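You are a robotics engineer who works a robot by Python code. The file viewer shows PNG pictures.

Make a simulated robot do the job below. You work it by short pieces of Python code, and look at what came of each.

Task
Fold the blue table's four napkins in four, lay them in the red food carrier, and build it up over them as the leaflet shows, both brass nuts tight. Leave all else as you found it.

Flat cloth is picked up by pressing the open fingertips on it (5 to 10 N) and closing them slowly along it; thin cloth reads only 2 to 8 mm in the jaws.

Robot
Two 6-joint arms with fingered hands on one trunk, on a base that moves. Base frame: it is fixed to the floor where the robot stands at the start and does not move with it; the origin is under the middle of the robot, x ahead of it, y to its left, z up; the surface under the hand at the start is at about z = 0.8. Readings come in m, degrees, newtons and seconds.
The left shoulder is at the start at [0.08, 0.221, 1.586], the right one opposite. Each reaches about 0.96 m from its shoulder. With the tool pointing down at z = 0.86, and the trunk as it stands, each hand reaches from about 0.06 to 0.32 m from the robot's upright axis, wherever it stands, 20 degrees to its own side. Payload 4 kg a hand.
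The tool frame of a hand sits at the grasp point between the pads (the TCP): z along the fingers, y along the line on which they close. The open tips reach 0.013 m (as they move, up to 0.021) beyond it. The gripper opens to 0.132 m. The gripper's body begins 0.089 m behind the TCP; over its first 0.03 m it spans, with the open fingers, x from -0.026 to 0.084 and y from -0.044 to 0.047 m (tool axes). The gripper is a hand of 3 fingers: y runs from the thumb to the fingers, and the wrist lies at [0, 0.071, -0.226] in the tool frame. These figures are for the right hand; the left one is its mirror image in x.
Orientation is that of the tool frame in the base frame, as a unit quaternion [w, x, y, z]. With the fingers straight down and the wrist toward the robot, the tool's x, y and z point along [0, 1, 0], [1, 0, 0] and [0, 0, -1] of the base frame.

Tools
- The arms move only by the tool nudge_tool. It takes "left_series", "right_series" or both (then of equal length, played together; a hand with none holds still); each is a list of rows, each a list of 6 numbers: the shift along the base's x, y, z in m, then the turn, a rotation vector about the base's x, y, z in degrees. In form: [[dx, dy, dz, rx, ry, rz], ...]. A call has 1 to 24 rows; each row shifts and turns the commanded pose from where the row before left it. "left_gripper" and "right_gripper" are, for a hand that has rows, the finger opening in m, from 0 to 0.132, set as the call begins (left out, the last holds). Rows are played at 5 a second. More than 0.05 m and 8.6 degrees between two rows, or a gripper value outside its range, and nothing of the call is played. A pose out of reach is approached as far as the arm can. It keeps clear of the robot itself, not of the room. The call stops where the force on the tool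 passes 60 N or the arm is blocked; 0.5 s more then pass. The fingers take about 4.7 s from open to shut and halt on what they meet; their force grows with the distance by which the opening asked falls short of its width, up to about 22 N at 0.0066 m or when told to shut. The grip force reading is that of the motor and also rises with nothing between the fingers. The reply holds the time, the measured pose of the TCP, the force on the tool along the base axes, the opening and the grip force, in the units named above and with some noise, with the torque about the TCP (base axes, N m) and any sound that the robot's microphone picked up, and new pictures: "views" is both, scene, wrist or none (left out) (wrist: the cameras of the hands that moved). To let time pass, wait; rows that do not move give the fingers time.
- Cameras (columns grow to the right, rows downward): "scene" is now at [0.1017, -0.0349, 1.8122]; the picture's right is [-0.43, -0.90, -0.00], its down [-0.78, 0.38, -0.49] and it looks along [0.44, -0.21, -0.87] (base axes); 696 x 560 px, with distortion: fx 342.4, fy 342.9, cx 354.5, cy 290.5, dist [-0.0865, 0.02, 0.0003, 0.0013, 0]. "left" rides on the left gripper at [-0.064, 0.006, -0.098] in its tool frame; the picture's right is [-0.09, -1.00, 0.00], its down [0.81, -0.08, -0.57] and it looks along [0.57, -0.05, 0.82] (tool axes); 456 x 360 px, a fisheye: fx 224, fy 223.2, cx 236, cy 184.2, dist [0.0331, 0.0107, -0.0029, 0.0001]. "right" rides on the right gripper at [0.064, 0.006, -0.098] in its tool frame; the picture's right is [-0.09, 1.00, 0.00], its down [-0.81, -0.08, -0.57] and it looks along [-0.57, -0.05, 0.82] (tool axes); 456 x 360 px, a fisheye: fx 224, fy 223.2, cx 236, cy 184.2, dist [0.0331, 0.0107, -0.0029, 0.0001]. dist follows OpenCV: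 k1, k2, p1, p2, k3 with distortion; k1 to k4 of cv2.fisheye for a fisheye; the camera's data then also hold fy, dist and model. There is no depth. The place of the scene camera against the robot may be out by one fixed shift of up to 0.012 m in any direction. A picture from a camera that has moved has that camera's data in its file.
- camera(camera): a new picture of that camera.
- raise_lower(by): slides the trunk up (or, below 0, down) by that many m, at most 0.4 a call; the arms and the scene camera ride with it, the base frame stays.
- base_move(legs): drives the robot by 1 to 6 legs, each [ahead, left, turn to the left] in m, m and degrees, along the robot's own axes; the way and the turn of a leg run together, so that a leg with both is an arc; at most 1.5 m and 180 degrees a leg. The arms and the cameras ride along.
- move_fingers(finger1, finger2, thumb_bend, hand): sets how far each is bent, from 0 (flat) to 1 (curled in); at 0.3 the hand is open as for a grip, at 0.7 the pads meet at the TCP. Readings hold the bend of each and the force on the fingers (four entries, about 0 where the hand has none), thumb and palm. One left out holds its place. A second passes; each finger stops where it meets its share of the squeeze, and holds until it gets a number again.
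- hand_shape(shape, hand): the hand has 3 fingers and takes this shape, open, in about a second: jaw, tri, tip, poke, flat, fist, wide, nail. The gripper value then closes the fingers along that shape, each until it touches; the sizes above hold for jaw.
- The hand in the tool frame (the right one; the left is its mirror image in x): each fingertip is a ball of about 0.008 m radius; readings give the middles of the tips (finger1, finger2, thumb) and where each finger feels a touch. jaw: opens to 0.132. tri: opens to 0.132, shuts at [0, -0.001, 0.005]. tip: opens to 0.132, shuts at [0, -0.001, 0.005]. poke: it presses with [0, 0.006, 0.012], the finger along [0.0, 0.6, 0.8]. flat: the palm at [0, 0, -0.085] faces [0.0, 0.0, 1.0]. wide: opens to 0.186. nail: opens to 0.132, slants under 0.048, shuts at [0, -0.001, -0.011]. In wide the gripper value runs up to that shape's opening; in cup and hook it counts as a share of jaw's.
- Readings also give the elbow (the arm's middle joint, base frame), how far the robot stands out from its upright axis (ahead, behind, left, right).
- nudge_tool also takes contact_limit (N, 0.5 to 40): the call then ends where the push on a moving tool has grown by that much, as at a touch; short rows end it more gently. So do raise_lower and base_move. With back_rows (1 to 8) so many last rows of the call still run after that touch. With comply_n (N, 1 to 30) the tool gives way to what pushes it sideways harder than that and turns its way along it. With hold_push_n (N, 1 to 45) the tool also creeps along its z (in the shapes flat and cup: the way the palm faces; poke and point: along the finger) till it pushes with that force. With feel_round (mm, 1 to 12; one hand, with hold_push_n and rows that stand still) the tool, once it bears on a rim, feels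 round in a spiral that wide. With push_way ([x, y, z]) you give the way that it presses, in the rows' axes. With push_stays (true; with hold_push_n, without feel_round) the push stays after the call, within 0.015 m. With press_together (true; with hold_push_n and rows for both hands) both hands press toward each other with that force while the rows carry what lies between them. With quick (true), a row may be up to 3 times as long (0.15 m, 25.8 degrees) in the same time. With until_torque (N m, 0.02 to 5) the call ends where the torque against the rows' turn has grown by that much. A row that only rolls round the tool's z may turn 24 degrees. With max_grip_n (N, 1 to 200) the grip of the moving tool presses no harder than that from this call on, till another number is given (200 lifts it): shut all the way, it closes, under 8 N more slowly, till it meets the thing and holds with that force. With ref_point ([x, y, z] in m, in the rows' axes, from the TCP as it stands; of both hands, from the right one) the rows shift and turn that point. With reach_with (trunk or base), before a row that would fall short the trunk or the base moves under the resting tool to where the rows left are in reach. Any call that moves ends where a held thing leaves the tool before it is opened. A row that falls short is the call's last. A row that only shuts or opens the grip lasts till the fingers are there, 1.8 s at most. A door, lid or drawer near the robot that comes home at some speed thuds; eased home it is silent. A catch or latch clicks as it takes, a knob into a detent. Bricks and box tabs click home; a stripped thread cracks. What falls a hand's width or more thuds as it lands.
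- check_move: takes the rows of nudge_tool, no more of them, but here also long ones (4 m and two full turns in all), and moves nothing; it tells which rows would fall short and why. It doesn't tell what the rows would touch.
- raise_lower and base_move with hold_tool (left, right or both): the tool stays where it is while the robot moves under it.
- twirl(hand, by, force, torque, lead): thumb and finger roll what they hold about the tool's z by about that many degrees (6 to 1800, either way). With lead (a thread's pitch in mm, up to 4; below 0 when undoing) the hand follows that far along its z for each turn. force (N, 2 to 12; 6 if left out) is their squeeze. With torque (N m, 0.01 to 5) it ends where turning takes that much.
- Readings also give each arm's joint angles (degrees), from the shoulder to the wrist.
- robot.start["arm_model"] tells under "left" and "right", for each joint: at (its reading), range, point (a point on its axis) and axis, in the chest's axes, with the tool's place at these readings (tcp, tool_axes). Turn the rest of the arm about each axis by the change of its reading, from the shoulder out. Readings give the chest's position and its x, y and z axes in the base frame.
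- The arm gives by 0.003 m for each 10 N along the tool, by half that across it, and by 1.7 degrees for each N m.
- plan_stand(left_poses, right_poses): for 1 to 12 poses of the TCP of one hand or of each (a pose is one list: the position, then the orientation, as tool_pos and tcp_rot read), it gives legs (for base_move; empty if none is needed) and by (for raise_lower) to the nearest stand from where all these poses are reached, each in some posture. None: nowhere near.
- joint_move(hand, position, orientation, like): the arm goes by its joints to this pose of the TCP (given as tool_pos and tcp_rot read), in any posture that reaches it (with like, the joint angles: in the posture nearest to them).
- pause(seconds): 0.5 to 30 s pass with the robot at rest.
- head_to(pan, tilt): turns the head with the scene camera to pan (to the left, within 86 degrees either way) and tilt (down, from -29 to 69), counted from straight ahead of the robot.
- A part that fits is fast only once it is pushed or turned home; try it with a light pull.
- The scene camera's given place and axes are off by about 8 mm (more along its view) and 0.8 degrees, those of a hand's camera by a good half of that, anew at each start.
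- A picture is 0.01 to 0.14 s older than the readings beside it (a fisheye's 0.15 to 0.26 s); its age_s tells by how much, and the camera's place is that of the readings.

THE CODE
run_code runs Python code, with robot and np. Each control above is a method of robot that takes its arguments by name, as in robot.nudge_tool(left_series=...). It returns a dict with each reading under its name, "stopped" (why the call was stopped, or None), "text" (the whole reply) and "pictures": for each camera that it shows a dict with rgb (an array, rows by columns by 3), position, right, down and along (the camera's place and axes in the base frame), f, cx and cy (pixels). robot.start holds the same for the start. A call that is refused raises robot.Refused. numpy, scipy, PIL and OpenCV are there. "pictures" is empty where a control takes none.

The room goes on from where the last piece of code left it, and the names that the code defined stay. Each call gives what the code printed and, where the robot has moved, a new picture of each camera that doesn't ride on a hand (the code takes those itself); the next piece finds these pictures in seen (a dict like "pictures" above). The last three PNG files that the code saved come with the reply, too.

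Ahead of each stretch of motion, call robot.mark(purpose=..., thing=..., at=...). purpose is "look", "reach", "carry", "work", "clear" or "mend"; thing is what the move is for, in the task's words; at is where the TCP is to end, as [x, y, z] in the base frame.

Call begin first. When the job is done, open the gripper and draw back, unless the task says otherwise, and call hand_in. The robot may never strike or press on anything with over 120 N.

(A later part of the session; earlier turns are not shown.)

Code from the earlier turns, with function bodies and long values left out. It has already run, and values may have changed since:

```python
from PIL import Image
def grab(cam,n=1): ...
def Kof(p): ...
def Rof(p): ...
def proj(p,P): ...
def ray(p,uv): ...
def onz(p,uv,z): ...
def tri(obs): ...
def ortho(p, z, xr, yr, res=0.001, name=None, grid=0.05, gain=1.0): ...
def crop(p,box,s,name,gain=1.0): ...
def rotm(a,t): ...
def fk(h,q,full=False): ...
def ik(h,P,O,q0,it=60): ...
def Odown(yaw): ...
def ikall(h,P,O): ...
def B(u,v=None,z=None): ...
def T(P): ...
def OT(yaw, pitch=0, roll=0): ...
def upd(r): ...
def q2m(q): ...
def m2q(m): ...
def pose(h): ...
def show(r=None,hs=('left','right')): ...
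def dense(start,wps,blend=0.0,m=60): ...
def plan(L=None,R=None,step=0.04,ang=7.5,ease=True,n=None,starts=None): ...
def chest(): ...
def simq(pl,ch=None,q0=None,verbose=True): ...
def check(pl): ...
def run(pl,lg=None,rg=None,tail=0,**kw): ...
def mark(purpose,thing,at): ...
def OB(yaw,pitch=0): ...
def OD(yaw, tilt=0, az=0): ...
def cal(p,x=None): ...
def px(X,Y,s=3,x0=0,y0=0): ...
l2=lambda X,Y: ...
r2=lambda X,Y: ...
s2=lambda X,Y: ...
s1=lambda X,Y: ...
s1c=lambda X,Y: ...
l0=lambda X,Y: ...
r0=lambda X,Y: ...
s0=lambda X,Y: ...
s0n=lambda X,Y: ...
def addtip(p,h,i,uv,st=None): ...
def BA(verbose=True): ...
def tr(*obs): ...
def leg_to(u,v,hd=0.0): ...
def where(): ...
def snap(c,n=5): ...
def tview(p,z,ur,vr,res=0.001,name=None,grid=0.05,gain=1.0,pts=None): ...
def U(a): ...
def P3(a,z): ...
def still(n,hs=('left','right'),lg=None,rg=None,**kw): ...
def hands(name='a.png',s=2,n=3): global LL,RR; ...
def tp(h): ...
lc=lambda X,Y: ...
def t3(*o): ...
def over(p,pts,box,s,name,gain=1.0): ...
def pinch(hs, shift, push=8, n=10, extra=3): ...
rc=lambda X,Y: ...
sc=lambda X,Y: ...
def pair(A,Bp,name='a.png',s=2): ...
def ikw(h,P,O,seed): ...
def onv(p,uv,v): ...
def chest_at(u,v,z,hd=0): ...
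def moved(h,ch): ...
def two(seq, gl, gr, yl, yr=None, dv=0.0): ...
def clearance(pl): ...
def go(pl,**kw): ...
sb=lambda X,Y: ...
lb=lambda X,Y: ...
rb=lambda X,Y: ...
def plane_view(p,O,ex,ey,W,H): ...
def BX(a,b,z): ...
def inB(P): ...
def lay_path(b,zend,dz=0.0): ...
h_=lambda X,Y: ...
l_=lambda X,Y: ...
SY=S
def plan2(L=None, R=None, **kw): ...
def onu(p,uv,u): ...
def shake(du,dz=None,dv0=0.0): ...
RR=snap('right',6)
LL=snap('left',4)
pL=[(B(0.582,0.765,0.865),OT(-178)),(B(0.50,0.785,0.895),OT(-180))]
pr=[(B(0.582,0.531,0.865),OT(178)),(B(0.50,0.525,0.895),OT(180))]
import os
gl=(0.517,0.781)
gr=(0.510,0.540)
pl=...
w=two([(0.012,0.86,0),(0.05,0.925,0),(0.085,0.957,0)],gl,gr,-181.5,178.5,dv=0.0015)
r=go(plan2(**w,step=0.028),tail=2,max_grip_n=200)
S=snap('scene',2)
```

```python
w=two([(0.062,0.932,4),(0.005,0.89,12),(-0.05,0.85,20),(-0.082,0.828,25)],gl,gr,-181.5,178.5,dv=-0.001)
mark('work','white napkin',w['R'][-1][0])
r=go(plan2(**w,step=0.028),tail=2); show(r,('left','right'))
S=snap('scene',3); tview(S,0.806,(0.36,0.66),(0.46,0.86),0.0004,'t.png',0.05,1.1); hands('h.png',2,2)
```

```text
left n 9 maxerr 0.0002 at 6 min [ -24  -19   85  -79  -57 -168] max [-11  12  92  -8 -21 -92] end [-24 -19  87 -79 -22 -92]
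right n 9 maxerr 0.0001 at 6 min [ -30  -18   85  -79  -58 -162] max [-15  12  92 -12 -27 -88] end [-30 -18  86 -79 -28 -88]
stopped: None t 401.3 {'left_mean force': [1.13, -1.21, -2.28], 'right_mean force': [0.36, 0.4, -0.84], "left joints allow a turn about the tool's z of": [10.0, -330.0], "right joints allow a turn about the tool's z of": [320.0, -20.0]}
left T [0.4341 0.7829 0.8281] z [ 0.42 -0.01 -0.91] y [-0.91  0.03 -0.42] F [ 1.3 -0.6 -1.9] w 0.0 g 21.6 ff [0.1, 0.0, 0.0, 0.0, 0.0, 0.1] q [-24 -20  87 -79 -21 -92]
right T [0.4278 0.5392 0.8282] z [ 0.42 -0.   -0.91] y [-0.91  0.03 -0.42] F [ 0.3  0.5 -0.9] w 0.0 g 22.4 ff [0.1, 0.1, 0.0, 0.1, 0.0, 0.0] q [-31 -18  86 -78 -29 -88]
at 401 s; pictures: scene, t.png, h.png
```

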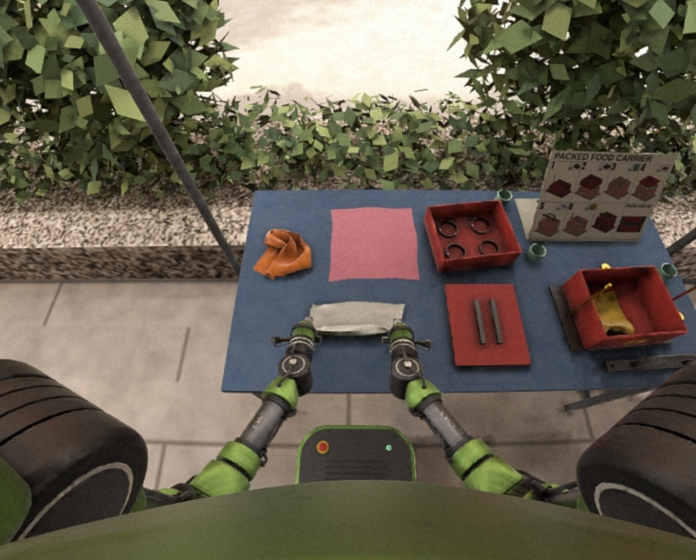

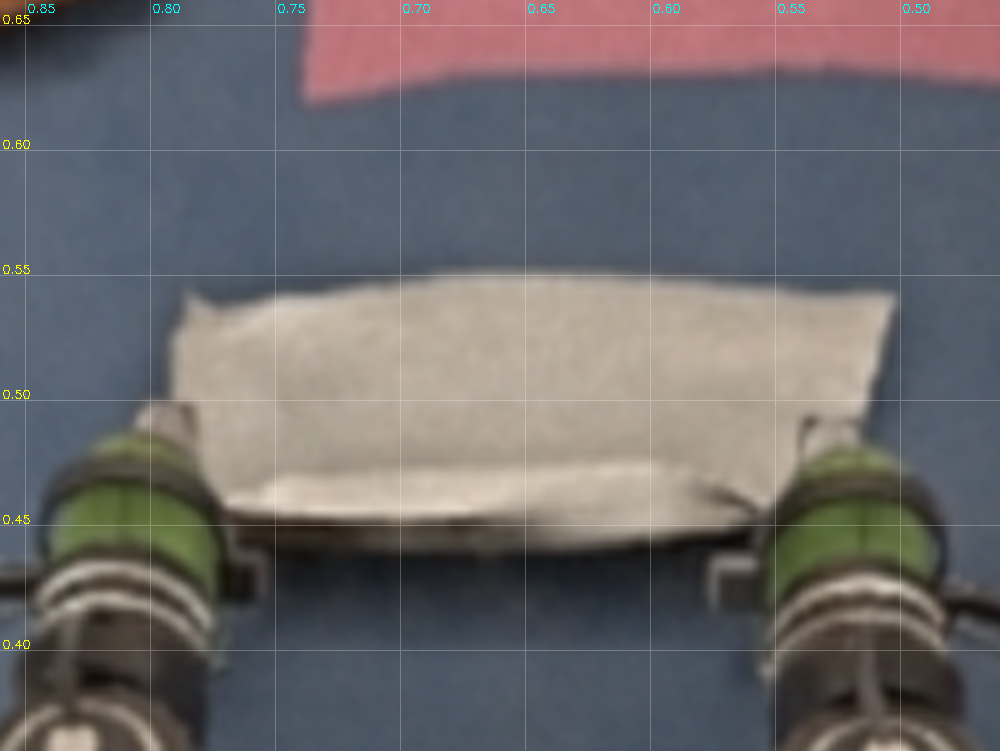

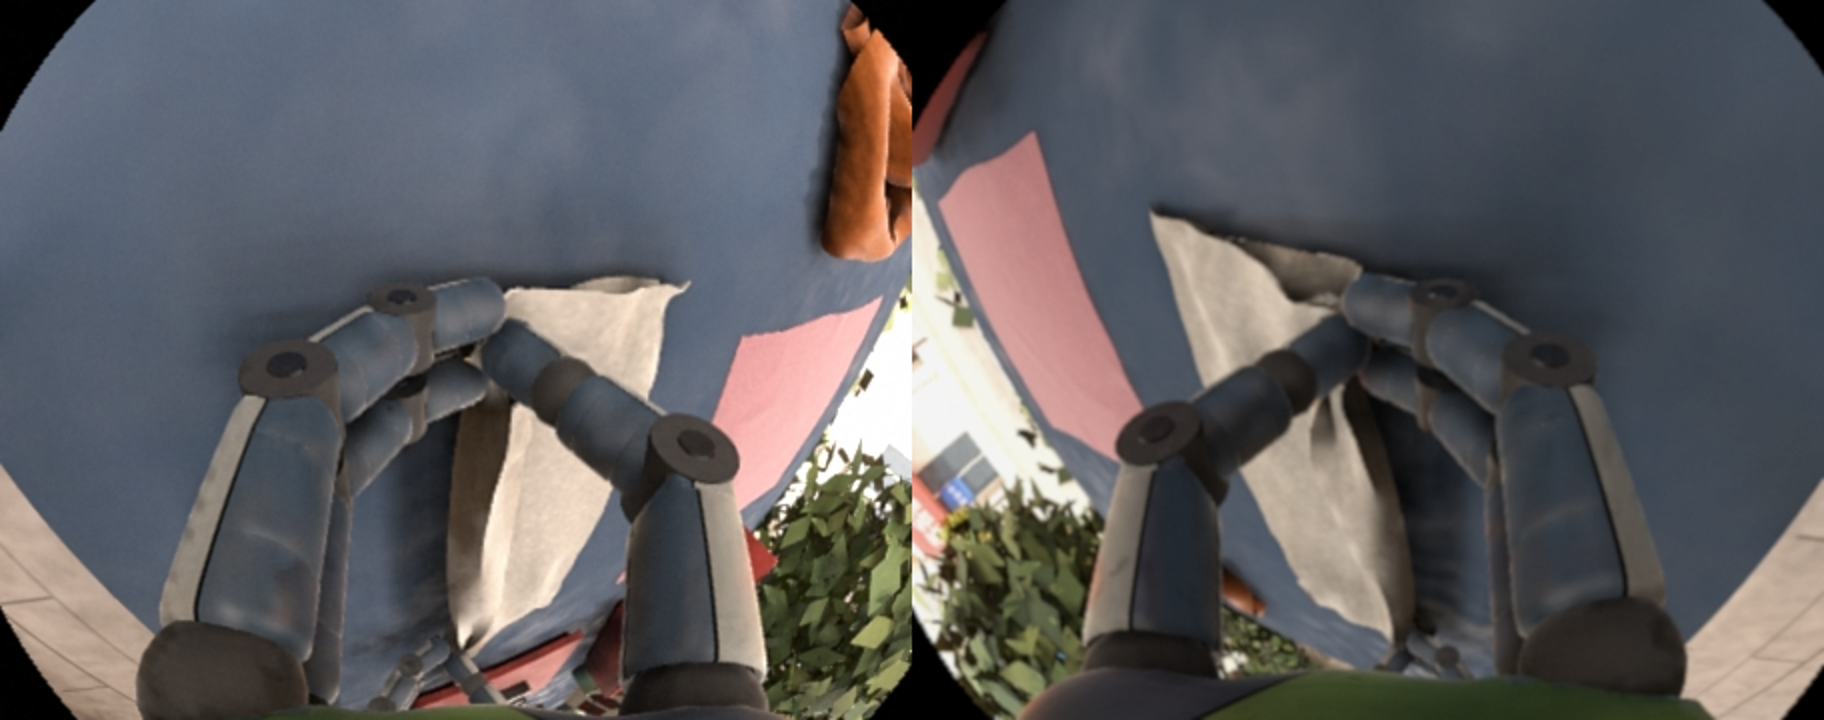

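```python
mark('clear','white napkin',B(0.50,0.53,0.93))
r=still(3,lg=0.03,rg=0.03)
pL=[(B(0.415,0.785,0.868),OT(-181,20)),(B(0.47,0.785,0.925),OT(-180,6)),(B(0.56,0.775,0.93),OT(-180,0))]
pr=[(B(0.409,0.537,0.868),OT(179,20)),(B(0.47,0.528,0.925),OT(180,6)),(B(0.56,0.522,0.93),OT(180,0))]
r=go(plan2(L=pL,R=pr,step=0.035),tail=1,lg=0.046,rg=0.046); show(r,('left','right'))
S=snap('scene',6); tview(S,0.803,(0.36,0.98),(0.38,0.86),0.0006,'t.png',0.05,1.1); hands('h.png',2,3)
```

```text
left n 8 maxerr 0.0001 at 5 min [ -24  -23   87  -79  -56 -164] max [-13   6 104 -11 -21 -93] end [ -13    6   89  -11  -56 -164]
right n 8 maxerr 0.0001 at 5 min [ -30  -22   86  -78  -55 -165] max [-13   6 103 -10 -29 -88] end [ -13    6   88  -10  -55 -165]
stopped: None t 405.0 {"left joints allow a turn about the tool's z of": [0.0, -120.0], "right joints allow a turn about the tool's z of": [120.0, 0.0]}
left T [0.5604 0.7743 0.9299] z [-0.  0. -1.] y [-1. -0.  0.] F [ 0.3 -0.3  0.2] w 0.0462 g 0.1 ff [0.0, 0.0, 0.1, 0.1, 0.0, 0.0] q [ -13    6   89  -11  -56 -163]
right T [0.5604 0.5217 0.9297] z [ 0.    0.01 -1.  ] y [-1. -0. -0.] F [-0.4  0.2  0.5] w 0.0459 g 0.1 ff [0.0, 0.1, 0.0, 0.0, 0.0, 0.0] q [ -13    6   89   -9  -55 -165]
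at 405 s; pictures: scene, t.png, h.png
```

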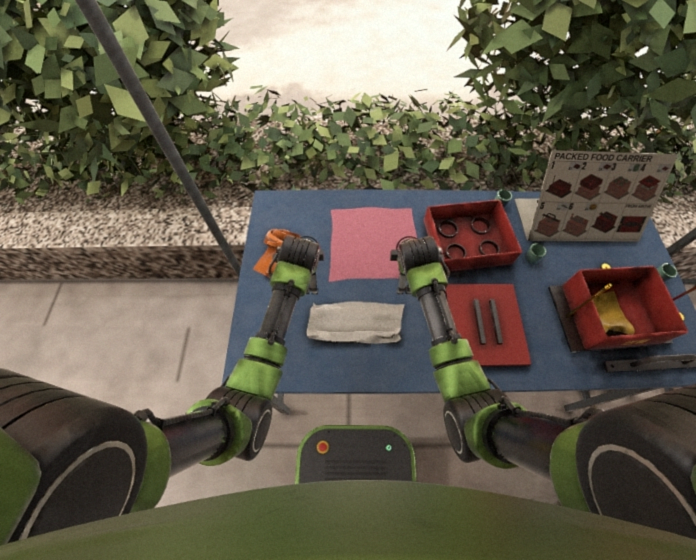

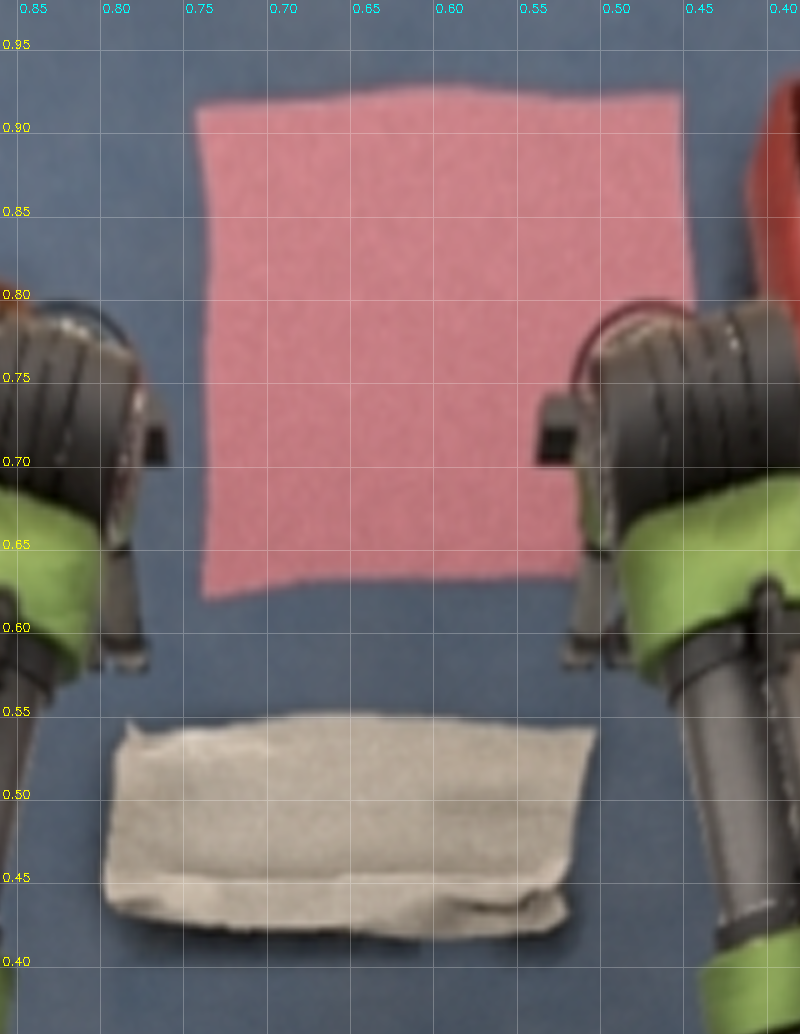

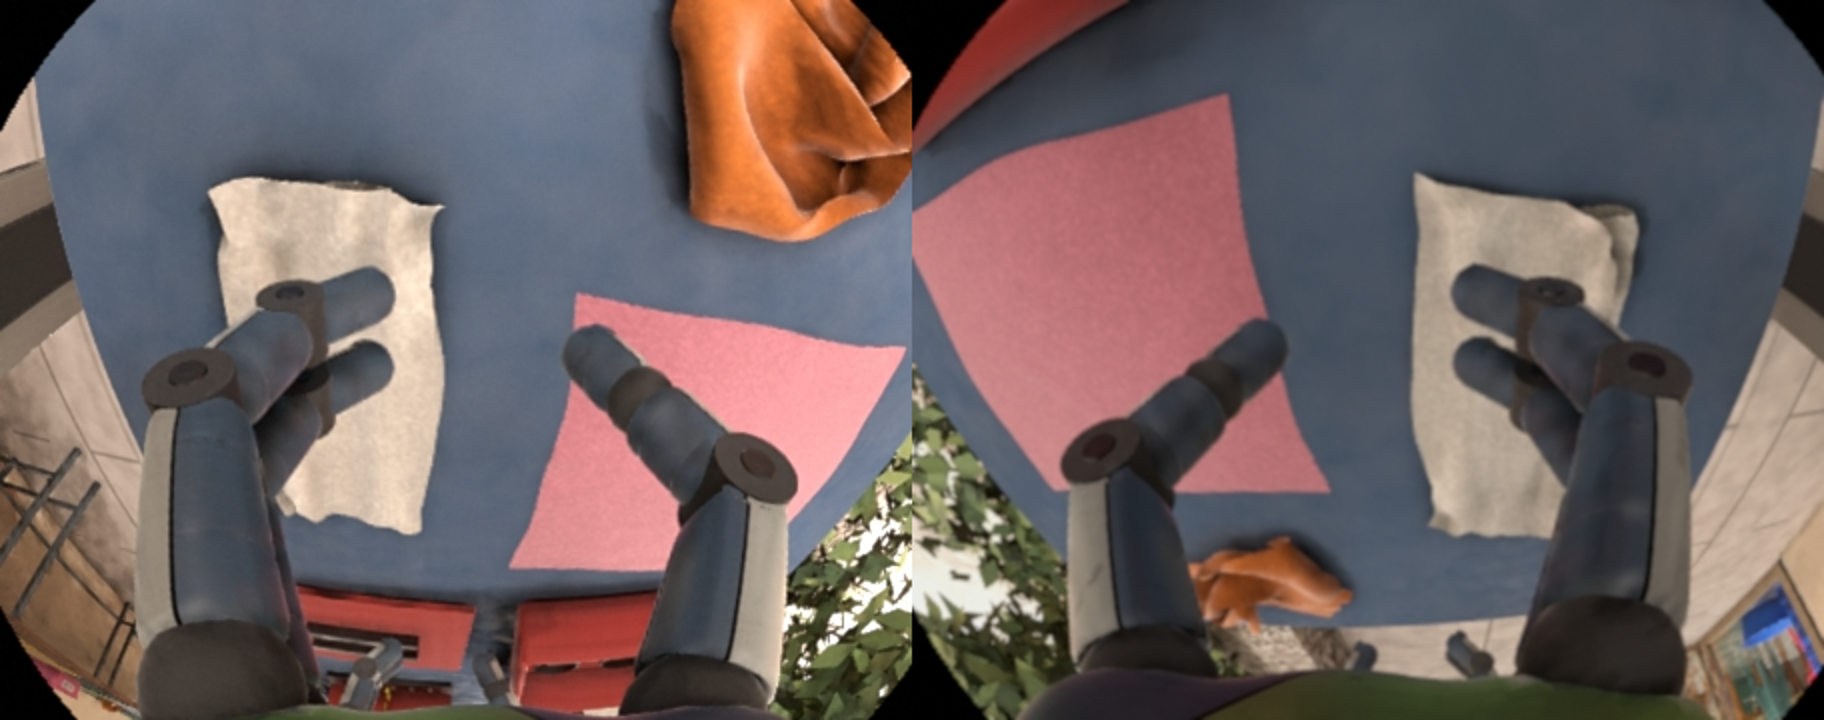

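```python
SW=S
S_a=None
crop(SW,(415,180,555,285),8,'a.png',1.2)
crop(SY,(190,180,330,285),8,'b.png',1.2)
```

```text
at 405 s; pictures: a.png, b.png
```

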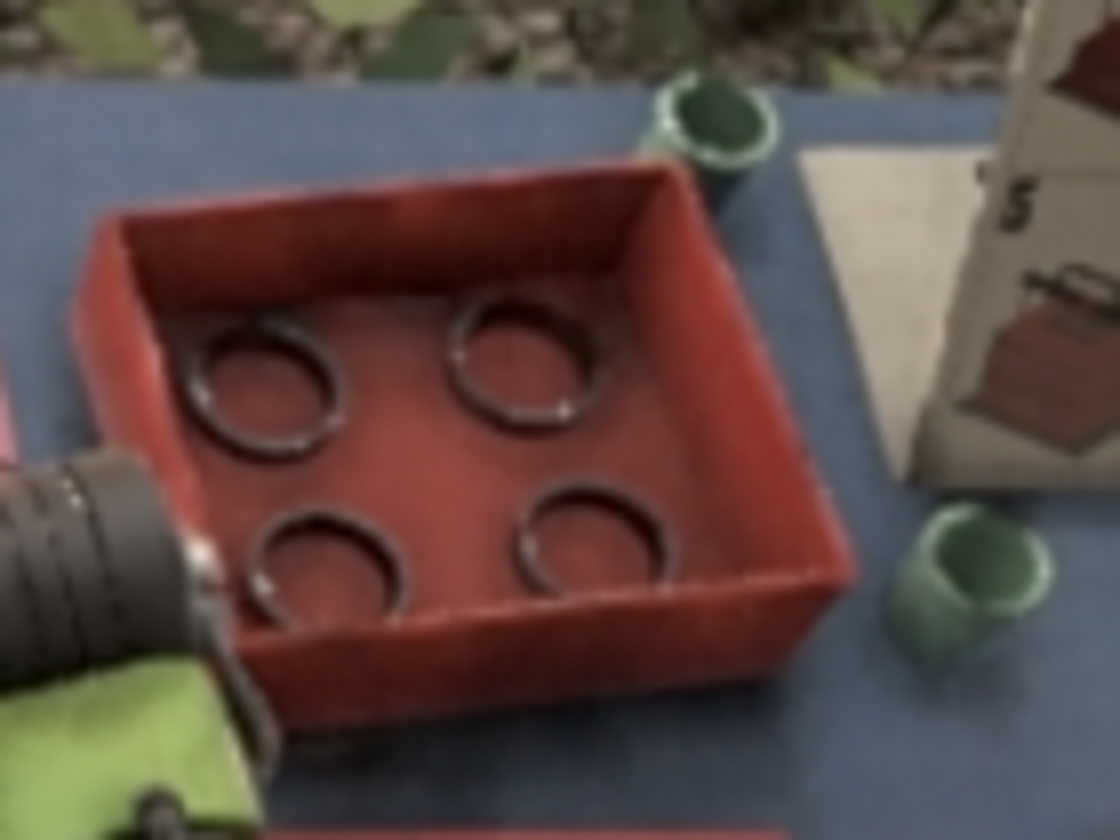

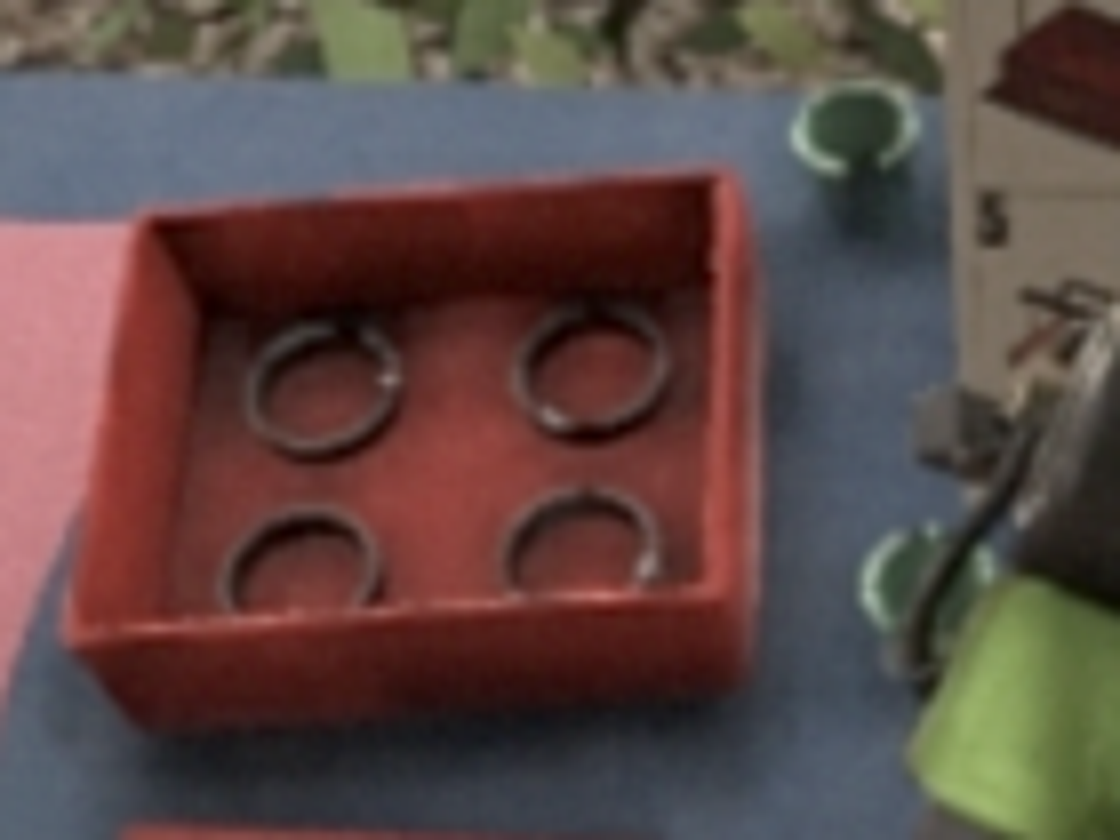

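```python
A=lambda X,Y:(SW,px(X,Y,8,415,180)); Bq=lambda X,Y:(SY,px(X,Y,8,190,180))
print('TL',t3(A(102,213),Bq(138,212)))
print('TR',t3(A(686,158),Bq(737,170)))
print('BR',t3(A(856,578),Bq(726,598)))
print('BRbottom',t3(A(778,675),Bq(745,688)))
for n,a,b in (('r1',(264,388),(323,386)),('r2',(523,362),(590,366)),('r3',(327,577),(300,576)),('r4',(594,552),(581,558)),('cupB',(715,122),(856,128)),('cup1',(985,560),(930,583))):
    print(n,t3(A(*a),Bq(*b)))
print('BL',T(onz(SY,px(66,640,8,190,180),0.885)))
```

```text
TL (array([0.8658, 0.413 , 0.8777]), [0.0009, 0.0009])
TR (array([0.8984, 0.1584, 0.8798]), [0.0015, 0.0015])
BR (array([0.6897, 0.1296, 0.8725]), [0.0014, 0.0014])
BRbottom (array([0.6876, 0.1343, 0.8058]), [0.0001, 0.0001])
r1 (array([0.8186, 0.3377, 0.8225]), [0.0004, 0.0004])
r2 (array([0.8341, 0.2226, 0.8231]), [0.0001, 0.0001])
r3 (array([0.7215, 0.3241, 0.8231]), [0.0007, 0.0007])
r4 (array([0.7373, 0.2085, 0.8207]), [0.0001, 0.0001])
cupB (array([0.9533, 0.1206, 0.8455]), [0.0, 0.0])
cup1 (array([0.7175, 0.0567, 0.846 ]), [0.0009, 0.0009])
BL [[0.64754404 0.37894535 0.885     ]]
at 405 s; pictures: none, as the robot has not moved
```

```python
gl=(0.770,0.715); gr=(0.777,0.466)
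mark('reach','pink napkin',B(*gr,0.815))
r=upd(robot.base_move(legs=[leg_to(0.18,0.591,0)])); where(); show(r,('left','right'))
pl=plan2(L=[(B(*gl,0.875),OT(-178.5))],R=[(B(*gr,0.875),OT(181.5))],step=0.028)
r=go(pl,tail=2)
hands('h.png',2,4)
tview(LL,0.802,(0.60,0.94),(0.66,0.78),0.0004,'l.png',0.02,1.05); tview(RR,0.802,(0.60,0.94),(0.40,0.52),0.0004,'r.png',0.02,1.15)
Image.fromarray(np.hstack([np.array(Image.open('l.png')),np.array(Image.open('r.png'))])).save('p.png'); os.remove('l.png'); os.remove('r.png')
```

```text
base [0.1849 0.5924] hd -0.5 chest z 1.5363
stopped: None t 407.4 {}
left T [0.7436 0.7157 0.9297] z [-0.  0. -1.] y [-1. -0.  0.] F [-0.1 -0.1 -0.2] w 0.0462 g 0.1 ff [0.0, 0.1, 0.1, 0.1, 0.0, 0.0] q [ -13    6   89  -11  -56 -163]
right T [0.744  0.463  0.9298] z [ 0.    0.01 -1.  ] y [-1. -0. -0.] F [-0.6  0.2 -0.3] w 0.0459 g 0.1 ff [0.0, 0.1, 0.0, 0.1, 0.1, 0.0] q [ -13    6   89   -9  -55 -165]
left n 4 maxerr 0.0002 at 1 min [ -13    6   72  -13  -56 -163] max [ -13   11   88  -11  -45 -159] end [ -13   11   72  -13  -45 -159]
right n 4 maxerr 0.0000 at 0 min [ -13    6   70   -9  -55 -165] max [ -12   13   88   -9  -44 -165] end [ -12   13   70   -9  -44 -165]
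at 409 s; pictures: scene, h.png, p.png
```

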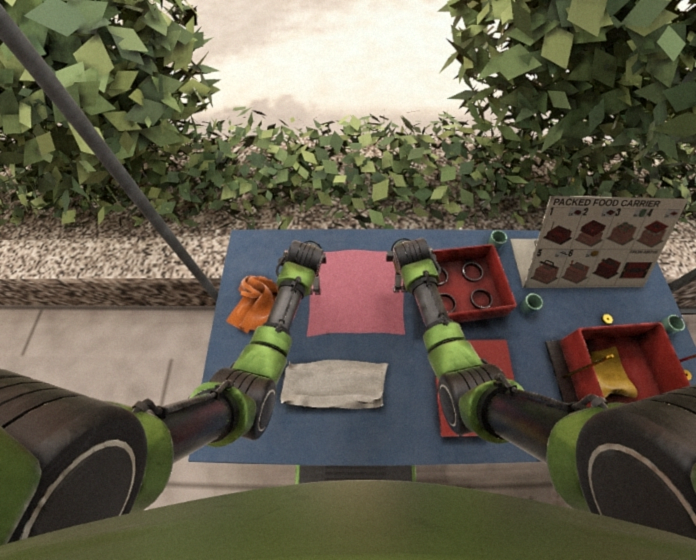

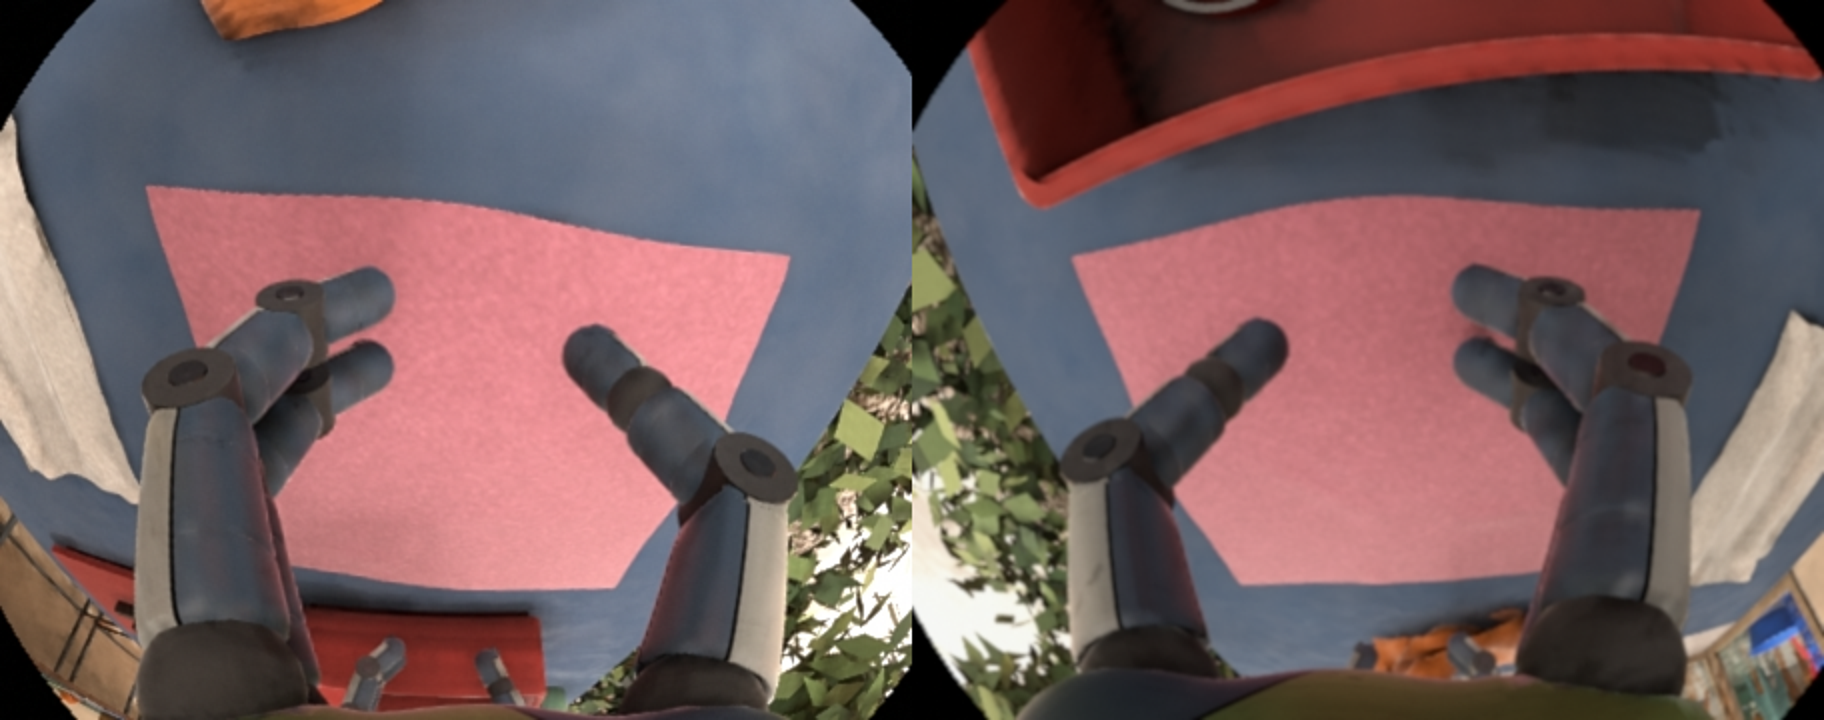

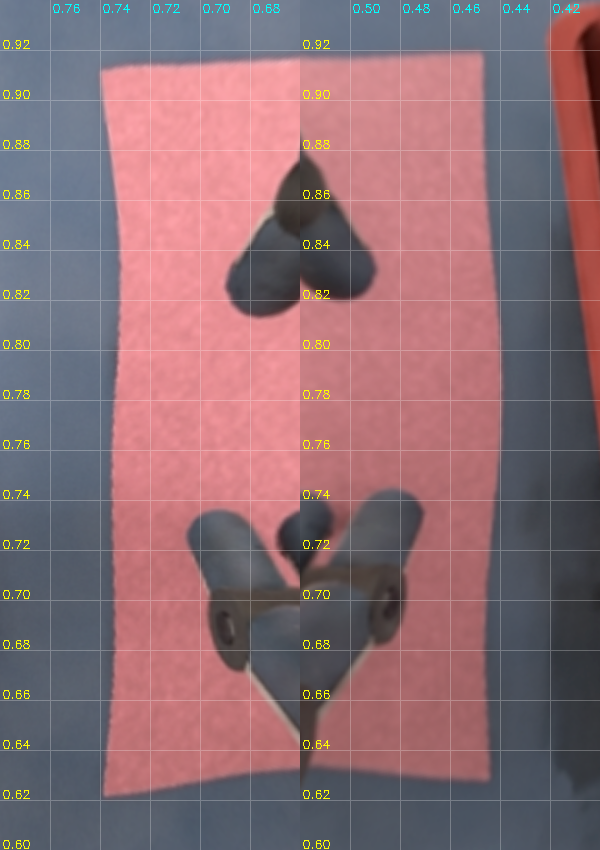

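```python
gl=(0.7675,0.713); gr=(0.7735,0.463)
pl=plan2(L=[(B(*gl,0.823),OT(-178.5))],R=[(B(*gr,0.823),OT(181.5))],step=0.026)
r=go(pl,tail=1)
r=still(6,hold_push_n=8); show(r,('left','right'))
mark('work','pink napkin',B(gr[0]+0.06,gr[1],0.96))
r=pinch(('left','right'),[(0,0),(0,0)]); show(r,('left','right'))
w=two([(0.008,0.86,0),(0.035,0.925,0),(0.06,0.96,0)],gl,gr,-178.5,181.5,dv=0.001)
r=go(plan2(**w,step=0.028),tail=2,max_grip_n=200); show(r,('left','right'))
S=snap('scene',2); crop(S,(270,200,440,340),6,'s.png',1.15); hands('h.png',2,2)
```

```text
left n 4 maxerr 0.0002 at 1 min [ -13   11   60  -16  -45 -160] max [ -13   14   73  -13  -36 -155] end [ -13   14   60  -16  -36 -155]
right n 4 maxerr 0.0002 at 1 min [ -12   13   58  -11  -44 -165] max [ -12   15   71  -10  -34 -163] end [ -12   15   58  -11  -34 -163]
stopped: None t 412.4 {'left_mean force': [-0.21, 0.79, 4.47], 'right_mean force': [-0.81, -0.11, 4.68], "left joints allow a turn about the tool's z of": [10.0, -80.0], "right joints allow a turn about the tool's z of": [80.0, 0.0]}
left T [0.7678 0.7124 0.8152] z [-0. -0. -1.] y [-1.   -0.03  0.  ] F [-0.5  0.9  7.4] w 0.047 g 0.1 ff [0.1, 0.0, 0.0, 0.0, 0.1, 0.0] q [ -13   14   58  -17  -34 -154]
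right T [0.7744 0.4635 0.8147] z [ 0. -0. -1.] y [-1.   -0.03 -0.  ] F [-1.9 -0.8  9.1] w 0.0467 g 0.1 ff [0.0, 0.1, 0.0, 0.0, 0.0, 0.0] q [ -12   16   56  -12  -32 -163]
stopped: None t 418.1 {'left_mean force': [-0.43, 0.03, 7.83], 'right_mean force': [0.61, 1.83, 7.73], "left joints allow a turn about the tool's z of": [10.0, -80.0], "right joints allow a turn about the tool's z of": [80.0, 0.0]}
left T [0.7687 0.7123 0.8152] z [ 0.   -0.01 -1.  ] y [-1.   -0.03 -0.  ] F [ 0.1 -0.7  8.1] w 0.0019 g 7.2 ff [0.1, 0.0, 0.0, 0.0, 0.0, 0.0] q [ -13   14   58  -17  -34 -154]
right T [0.7753 0.4635 0.815 ] z [ 0.01 -0.   -1.  ] y [-1.   -0.03 -0.01] F [0.2 1.7 8.6] w 0.0 g 6.3 ff [0.0, 0.1, 0.0, 0.0, 0.0, 0.0] q [ -12   16   56  -12  -32 -162]
left n 7 maxerr 0.0001 at 7 min [ -13   13   57  -17  -56 -164] max [ -11   19   75  -10  -34 -154] end [ -11   19   75  -10  -56 -164]
right n 7 maxerr 0.0001 at 7 min [ -12   14   55  -12  -55 -169] max [ -11   20   74   -7  -32 -163] end [ -11   20   74   -7  -55 -169]
stopped: None t 420.2 {'left_mean force': [-0.1, -0.87, -0.24], 'right_mean force': [-0.21, 1.22, -0.71], "left joints allow a turn about the tool's z of": [0.0, -130.0], "right joints allow a turn about the tool's z of": [120.0, 0.0]}
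left T [0.8258 0.7128 0.9568] z [-0.    0.01 -1.  ] y [-1.   -0.03  0.  ] F [ 0.5 -0.7 -0.4] w 0.0019 g 21.9 ff [0.0, 0.1, 0.0, 0.0, 0.0, 0.1] q [ -12   19   76  -11  -56 -164]
right T [0.8316 0.4634 0.9559] z [-0.01  0.   -1.  ] y [-1.   -0.02  0.01] F [-0.5  1.2 -0.7] w 0.0 g 22.3 ff [0.1, 0.0, 0.1, 0.0, 0.0, 0.0] q [ -11   20   74   -7  -55 -169]
at 422 s; pictures: scene, s.png, h.png
```

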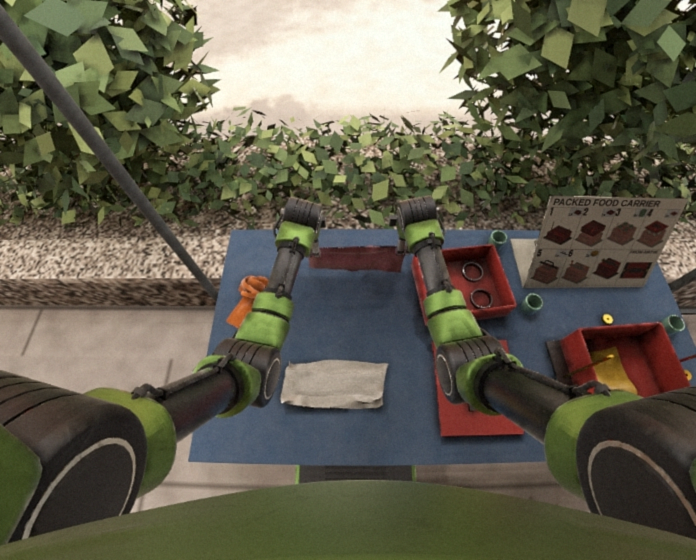

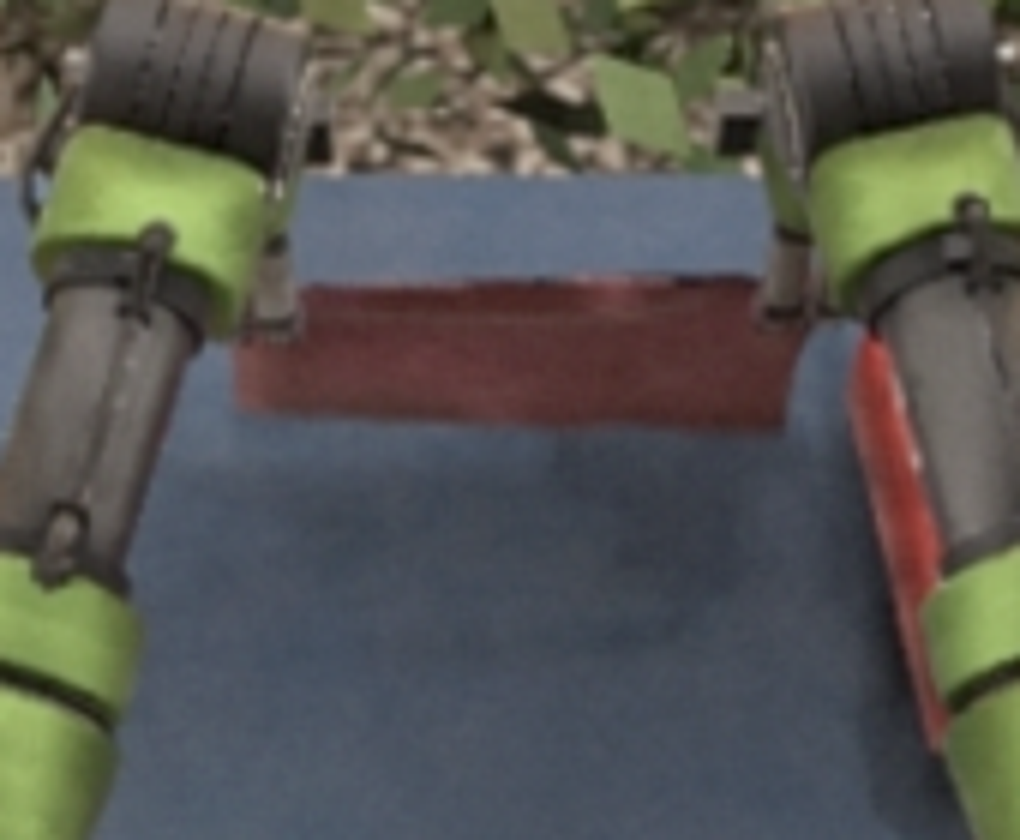

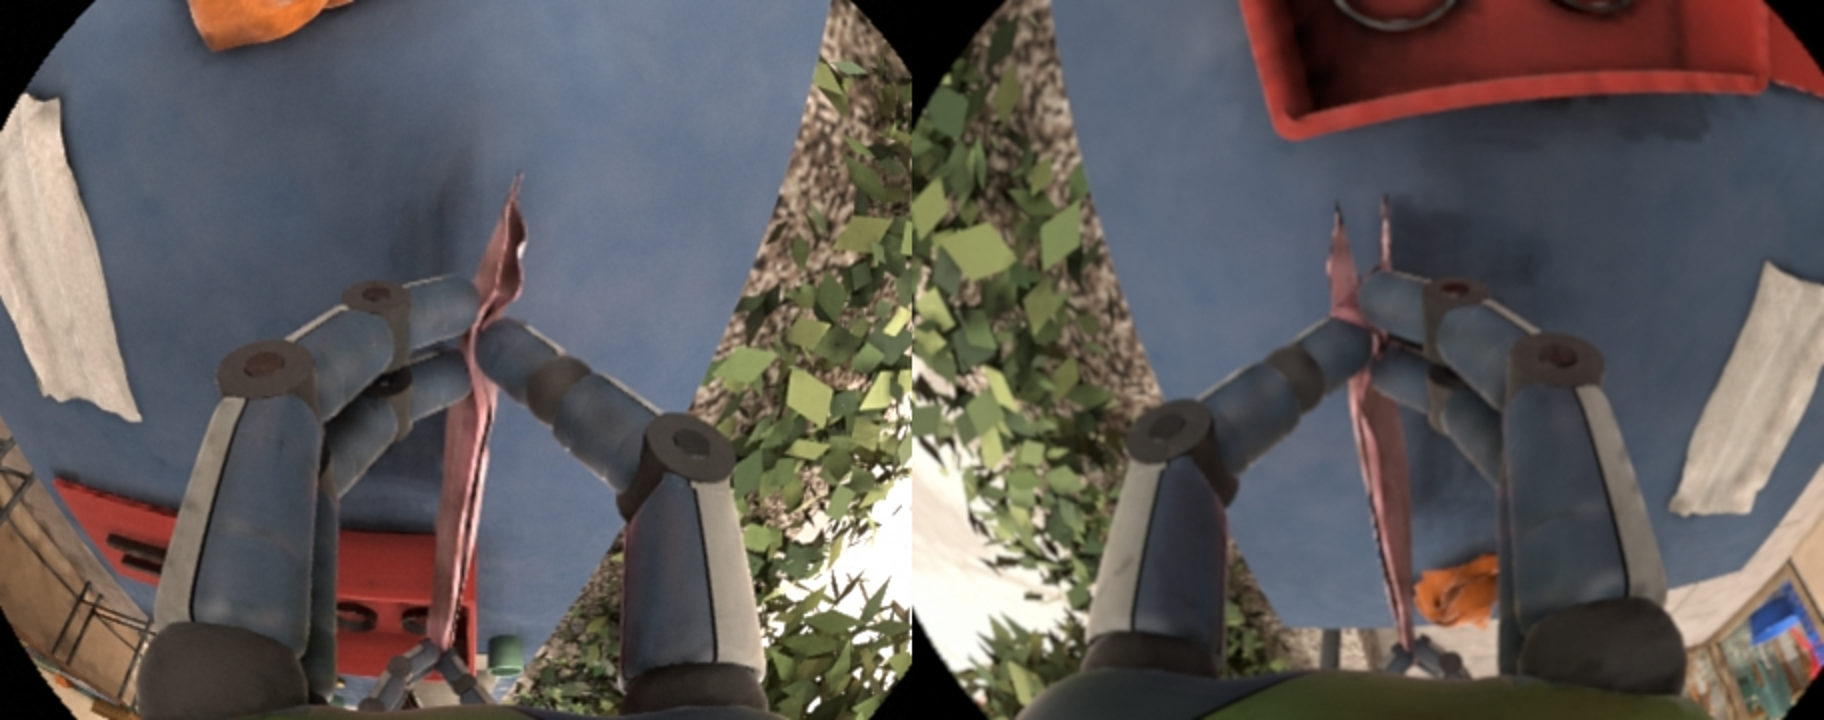

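```python
g2l=(gl[0],gl[1]+0.012); g2r=(gr[0],gr[1]+0.012)
w=two([(0.037,0.933,4),(-0.02,0.892,10),(-0.075,0.852,16),(-0.11,0.828,20)],g2l,g2r,-178.5,181.5,dv=0.0005)
mark('work','pink napkin',w['R'][-1][0])
r=go(plan2(**w,step=0.028),tail=2); show(r,('left','right'))
S=snap('scene',3); tview(S,0.806,(0.58,0.88),(0.40,0.80),0.0004,'t.png',0.05,1.1); hands('h.png',2,2)
```

```text
left n 9 maxerr 0.0001 at 7 min [ -20  -13   76  -56  -56 -163] max [ -11   19   86  -11  -22 -115] end [ -20  -13   84  -56  -22 -115]
right n 9 maxerr 0.0001 at 7 min [ -22  -11   74  -55  -55 -169] max [ -11   20   84   -7  -22 -117] end [ -22  -11   83  -55  -22 -117]
stopped: None t 424.1 {'left_mean force': [0.69, -1.49, -1.87], 'right_mean force': [0.31, 1.16, -1.37], "left joints allow a turn about the tool's z of": [0.0, -330.0], "right joints allow a turn about the tool's z of": [330.0, 0.0]}
left T [0.6574 0.7239 0.8273] z [ 0.34  0.   -0.94] y [-0.94 -0.02 -0.34] F [ 1.2 -1.5 -1.9] w 0.0019 g 21.6 ff [0.0, 0.1, 0.0, 0.1, 0.0, 0.0] q [ -20  -13   84  -56  -22 -115]
right T [0.6638 0.476  0.828 ] z [ 0.34  0.   -0.94] y [-0.94 -0.03 -0.34] F [ 0.4  1.  -1.3] w 0.0 g 22.1 ff [0.0, 0.0, 0.1, 0.0, 0.0, 0.0] q [ -22  -11   83  -54  -22 -118]
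at 424 s; pictures: scene, t.png, h.png
```

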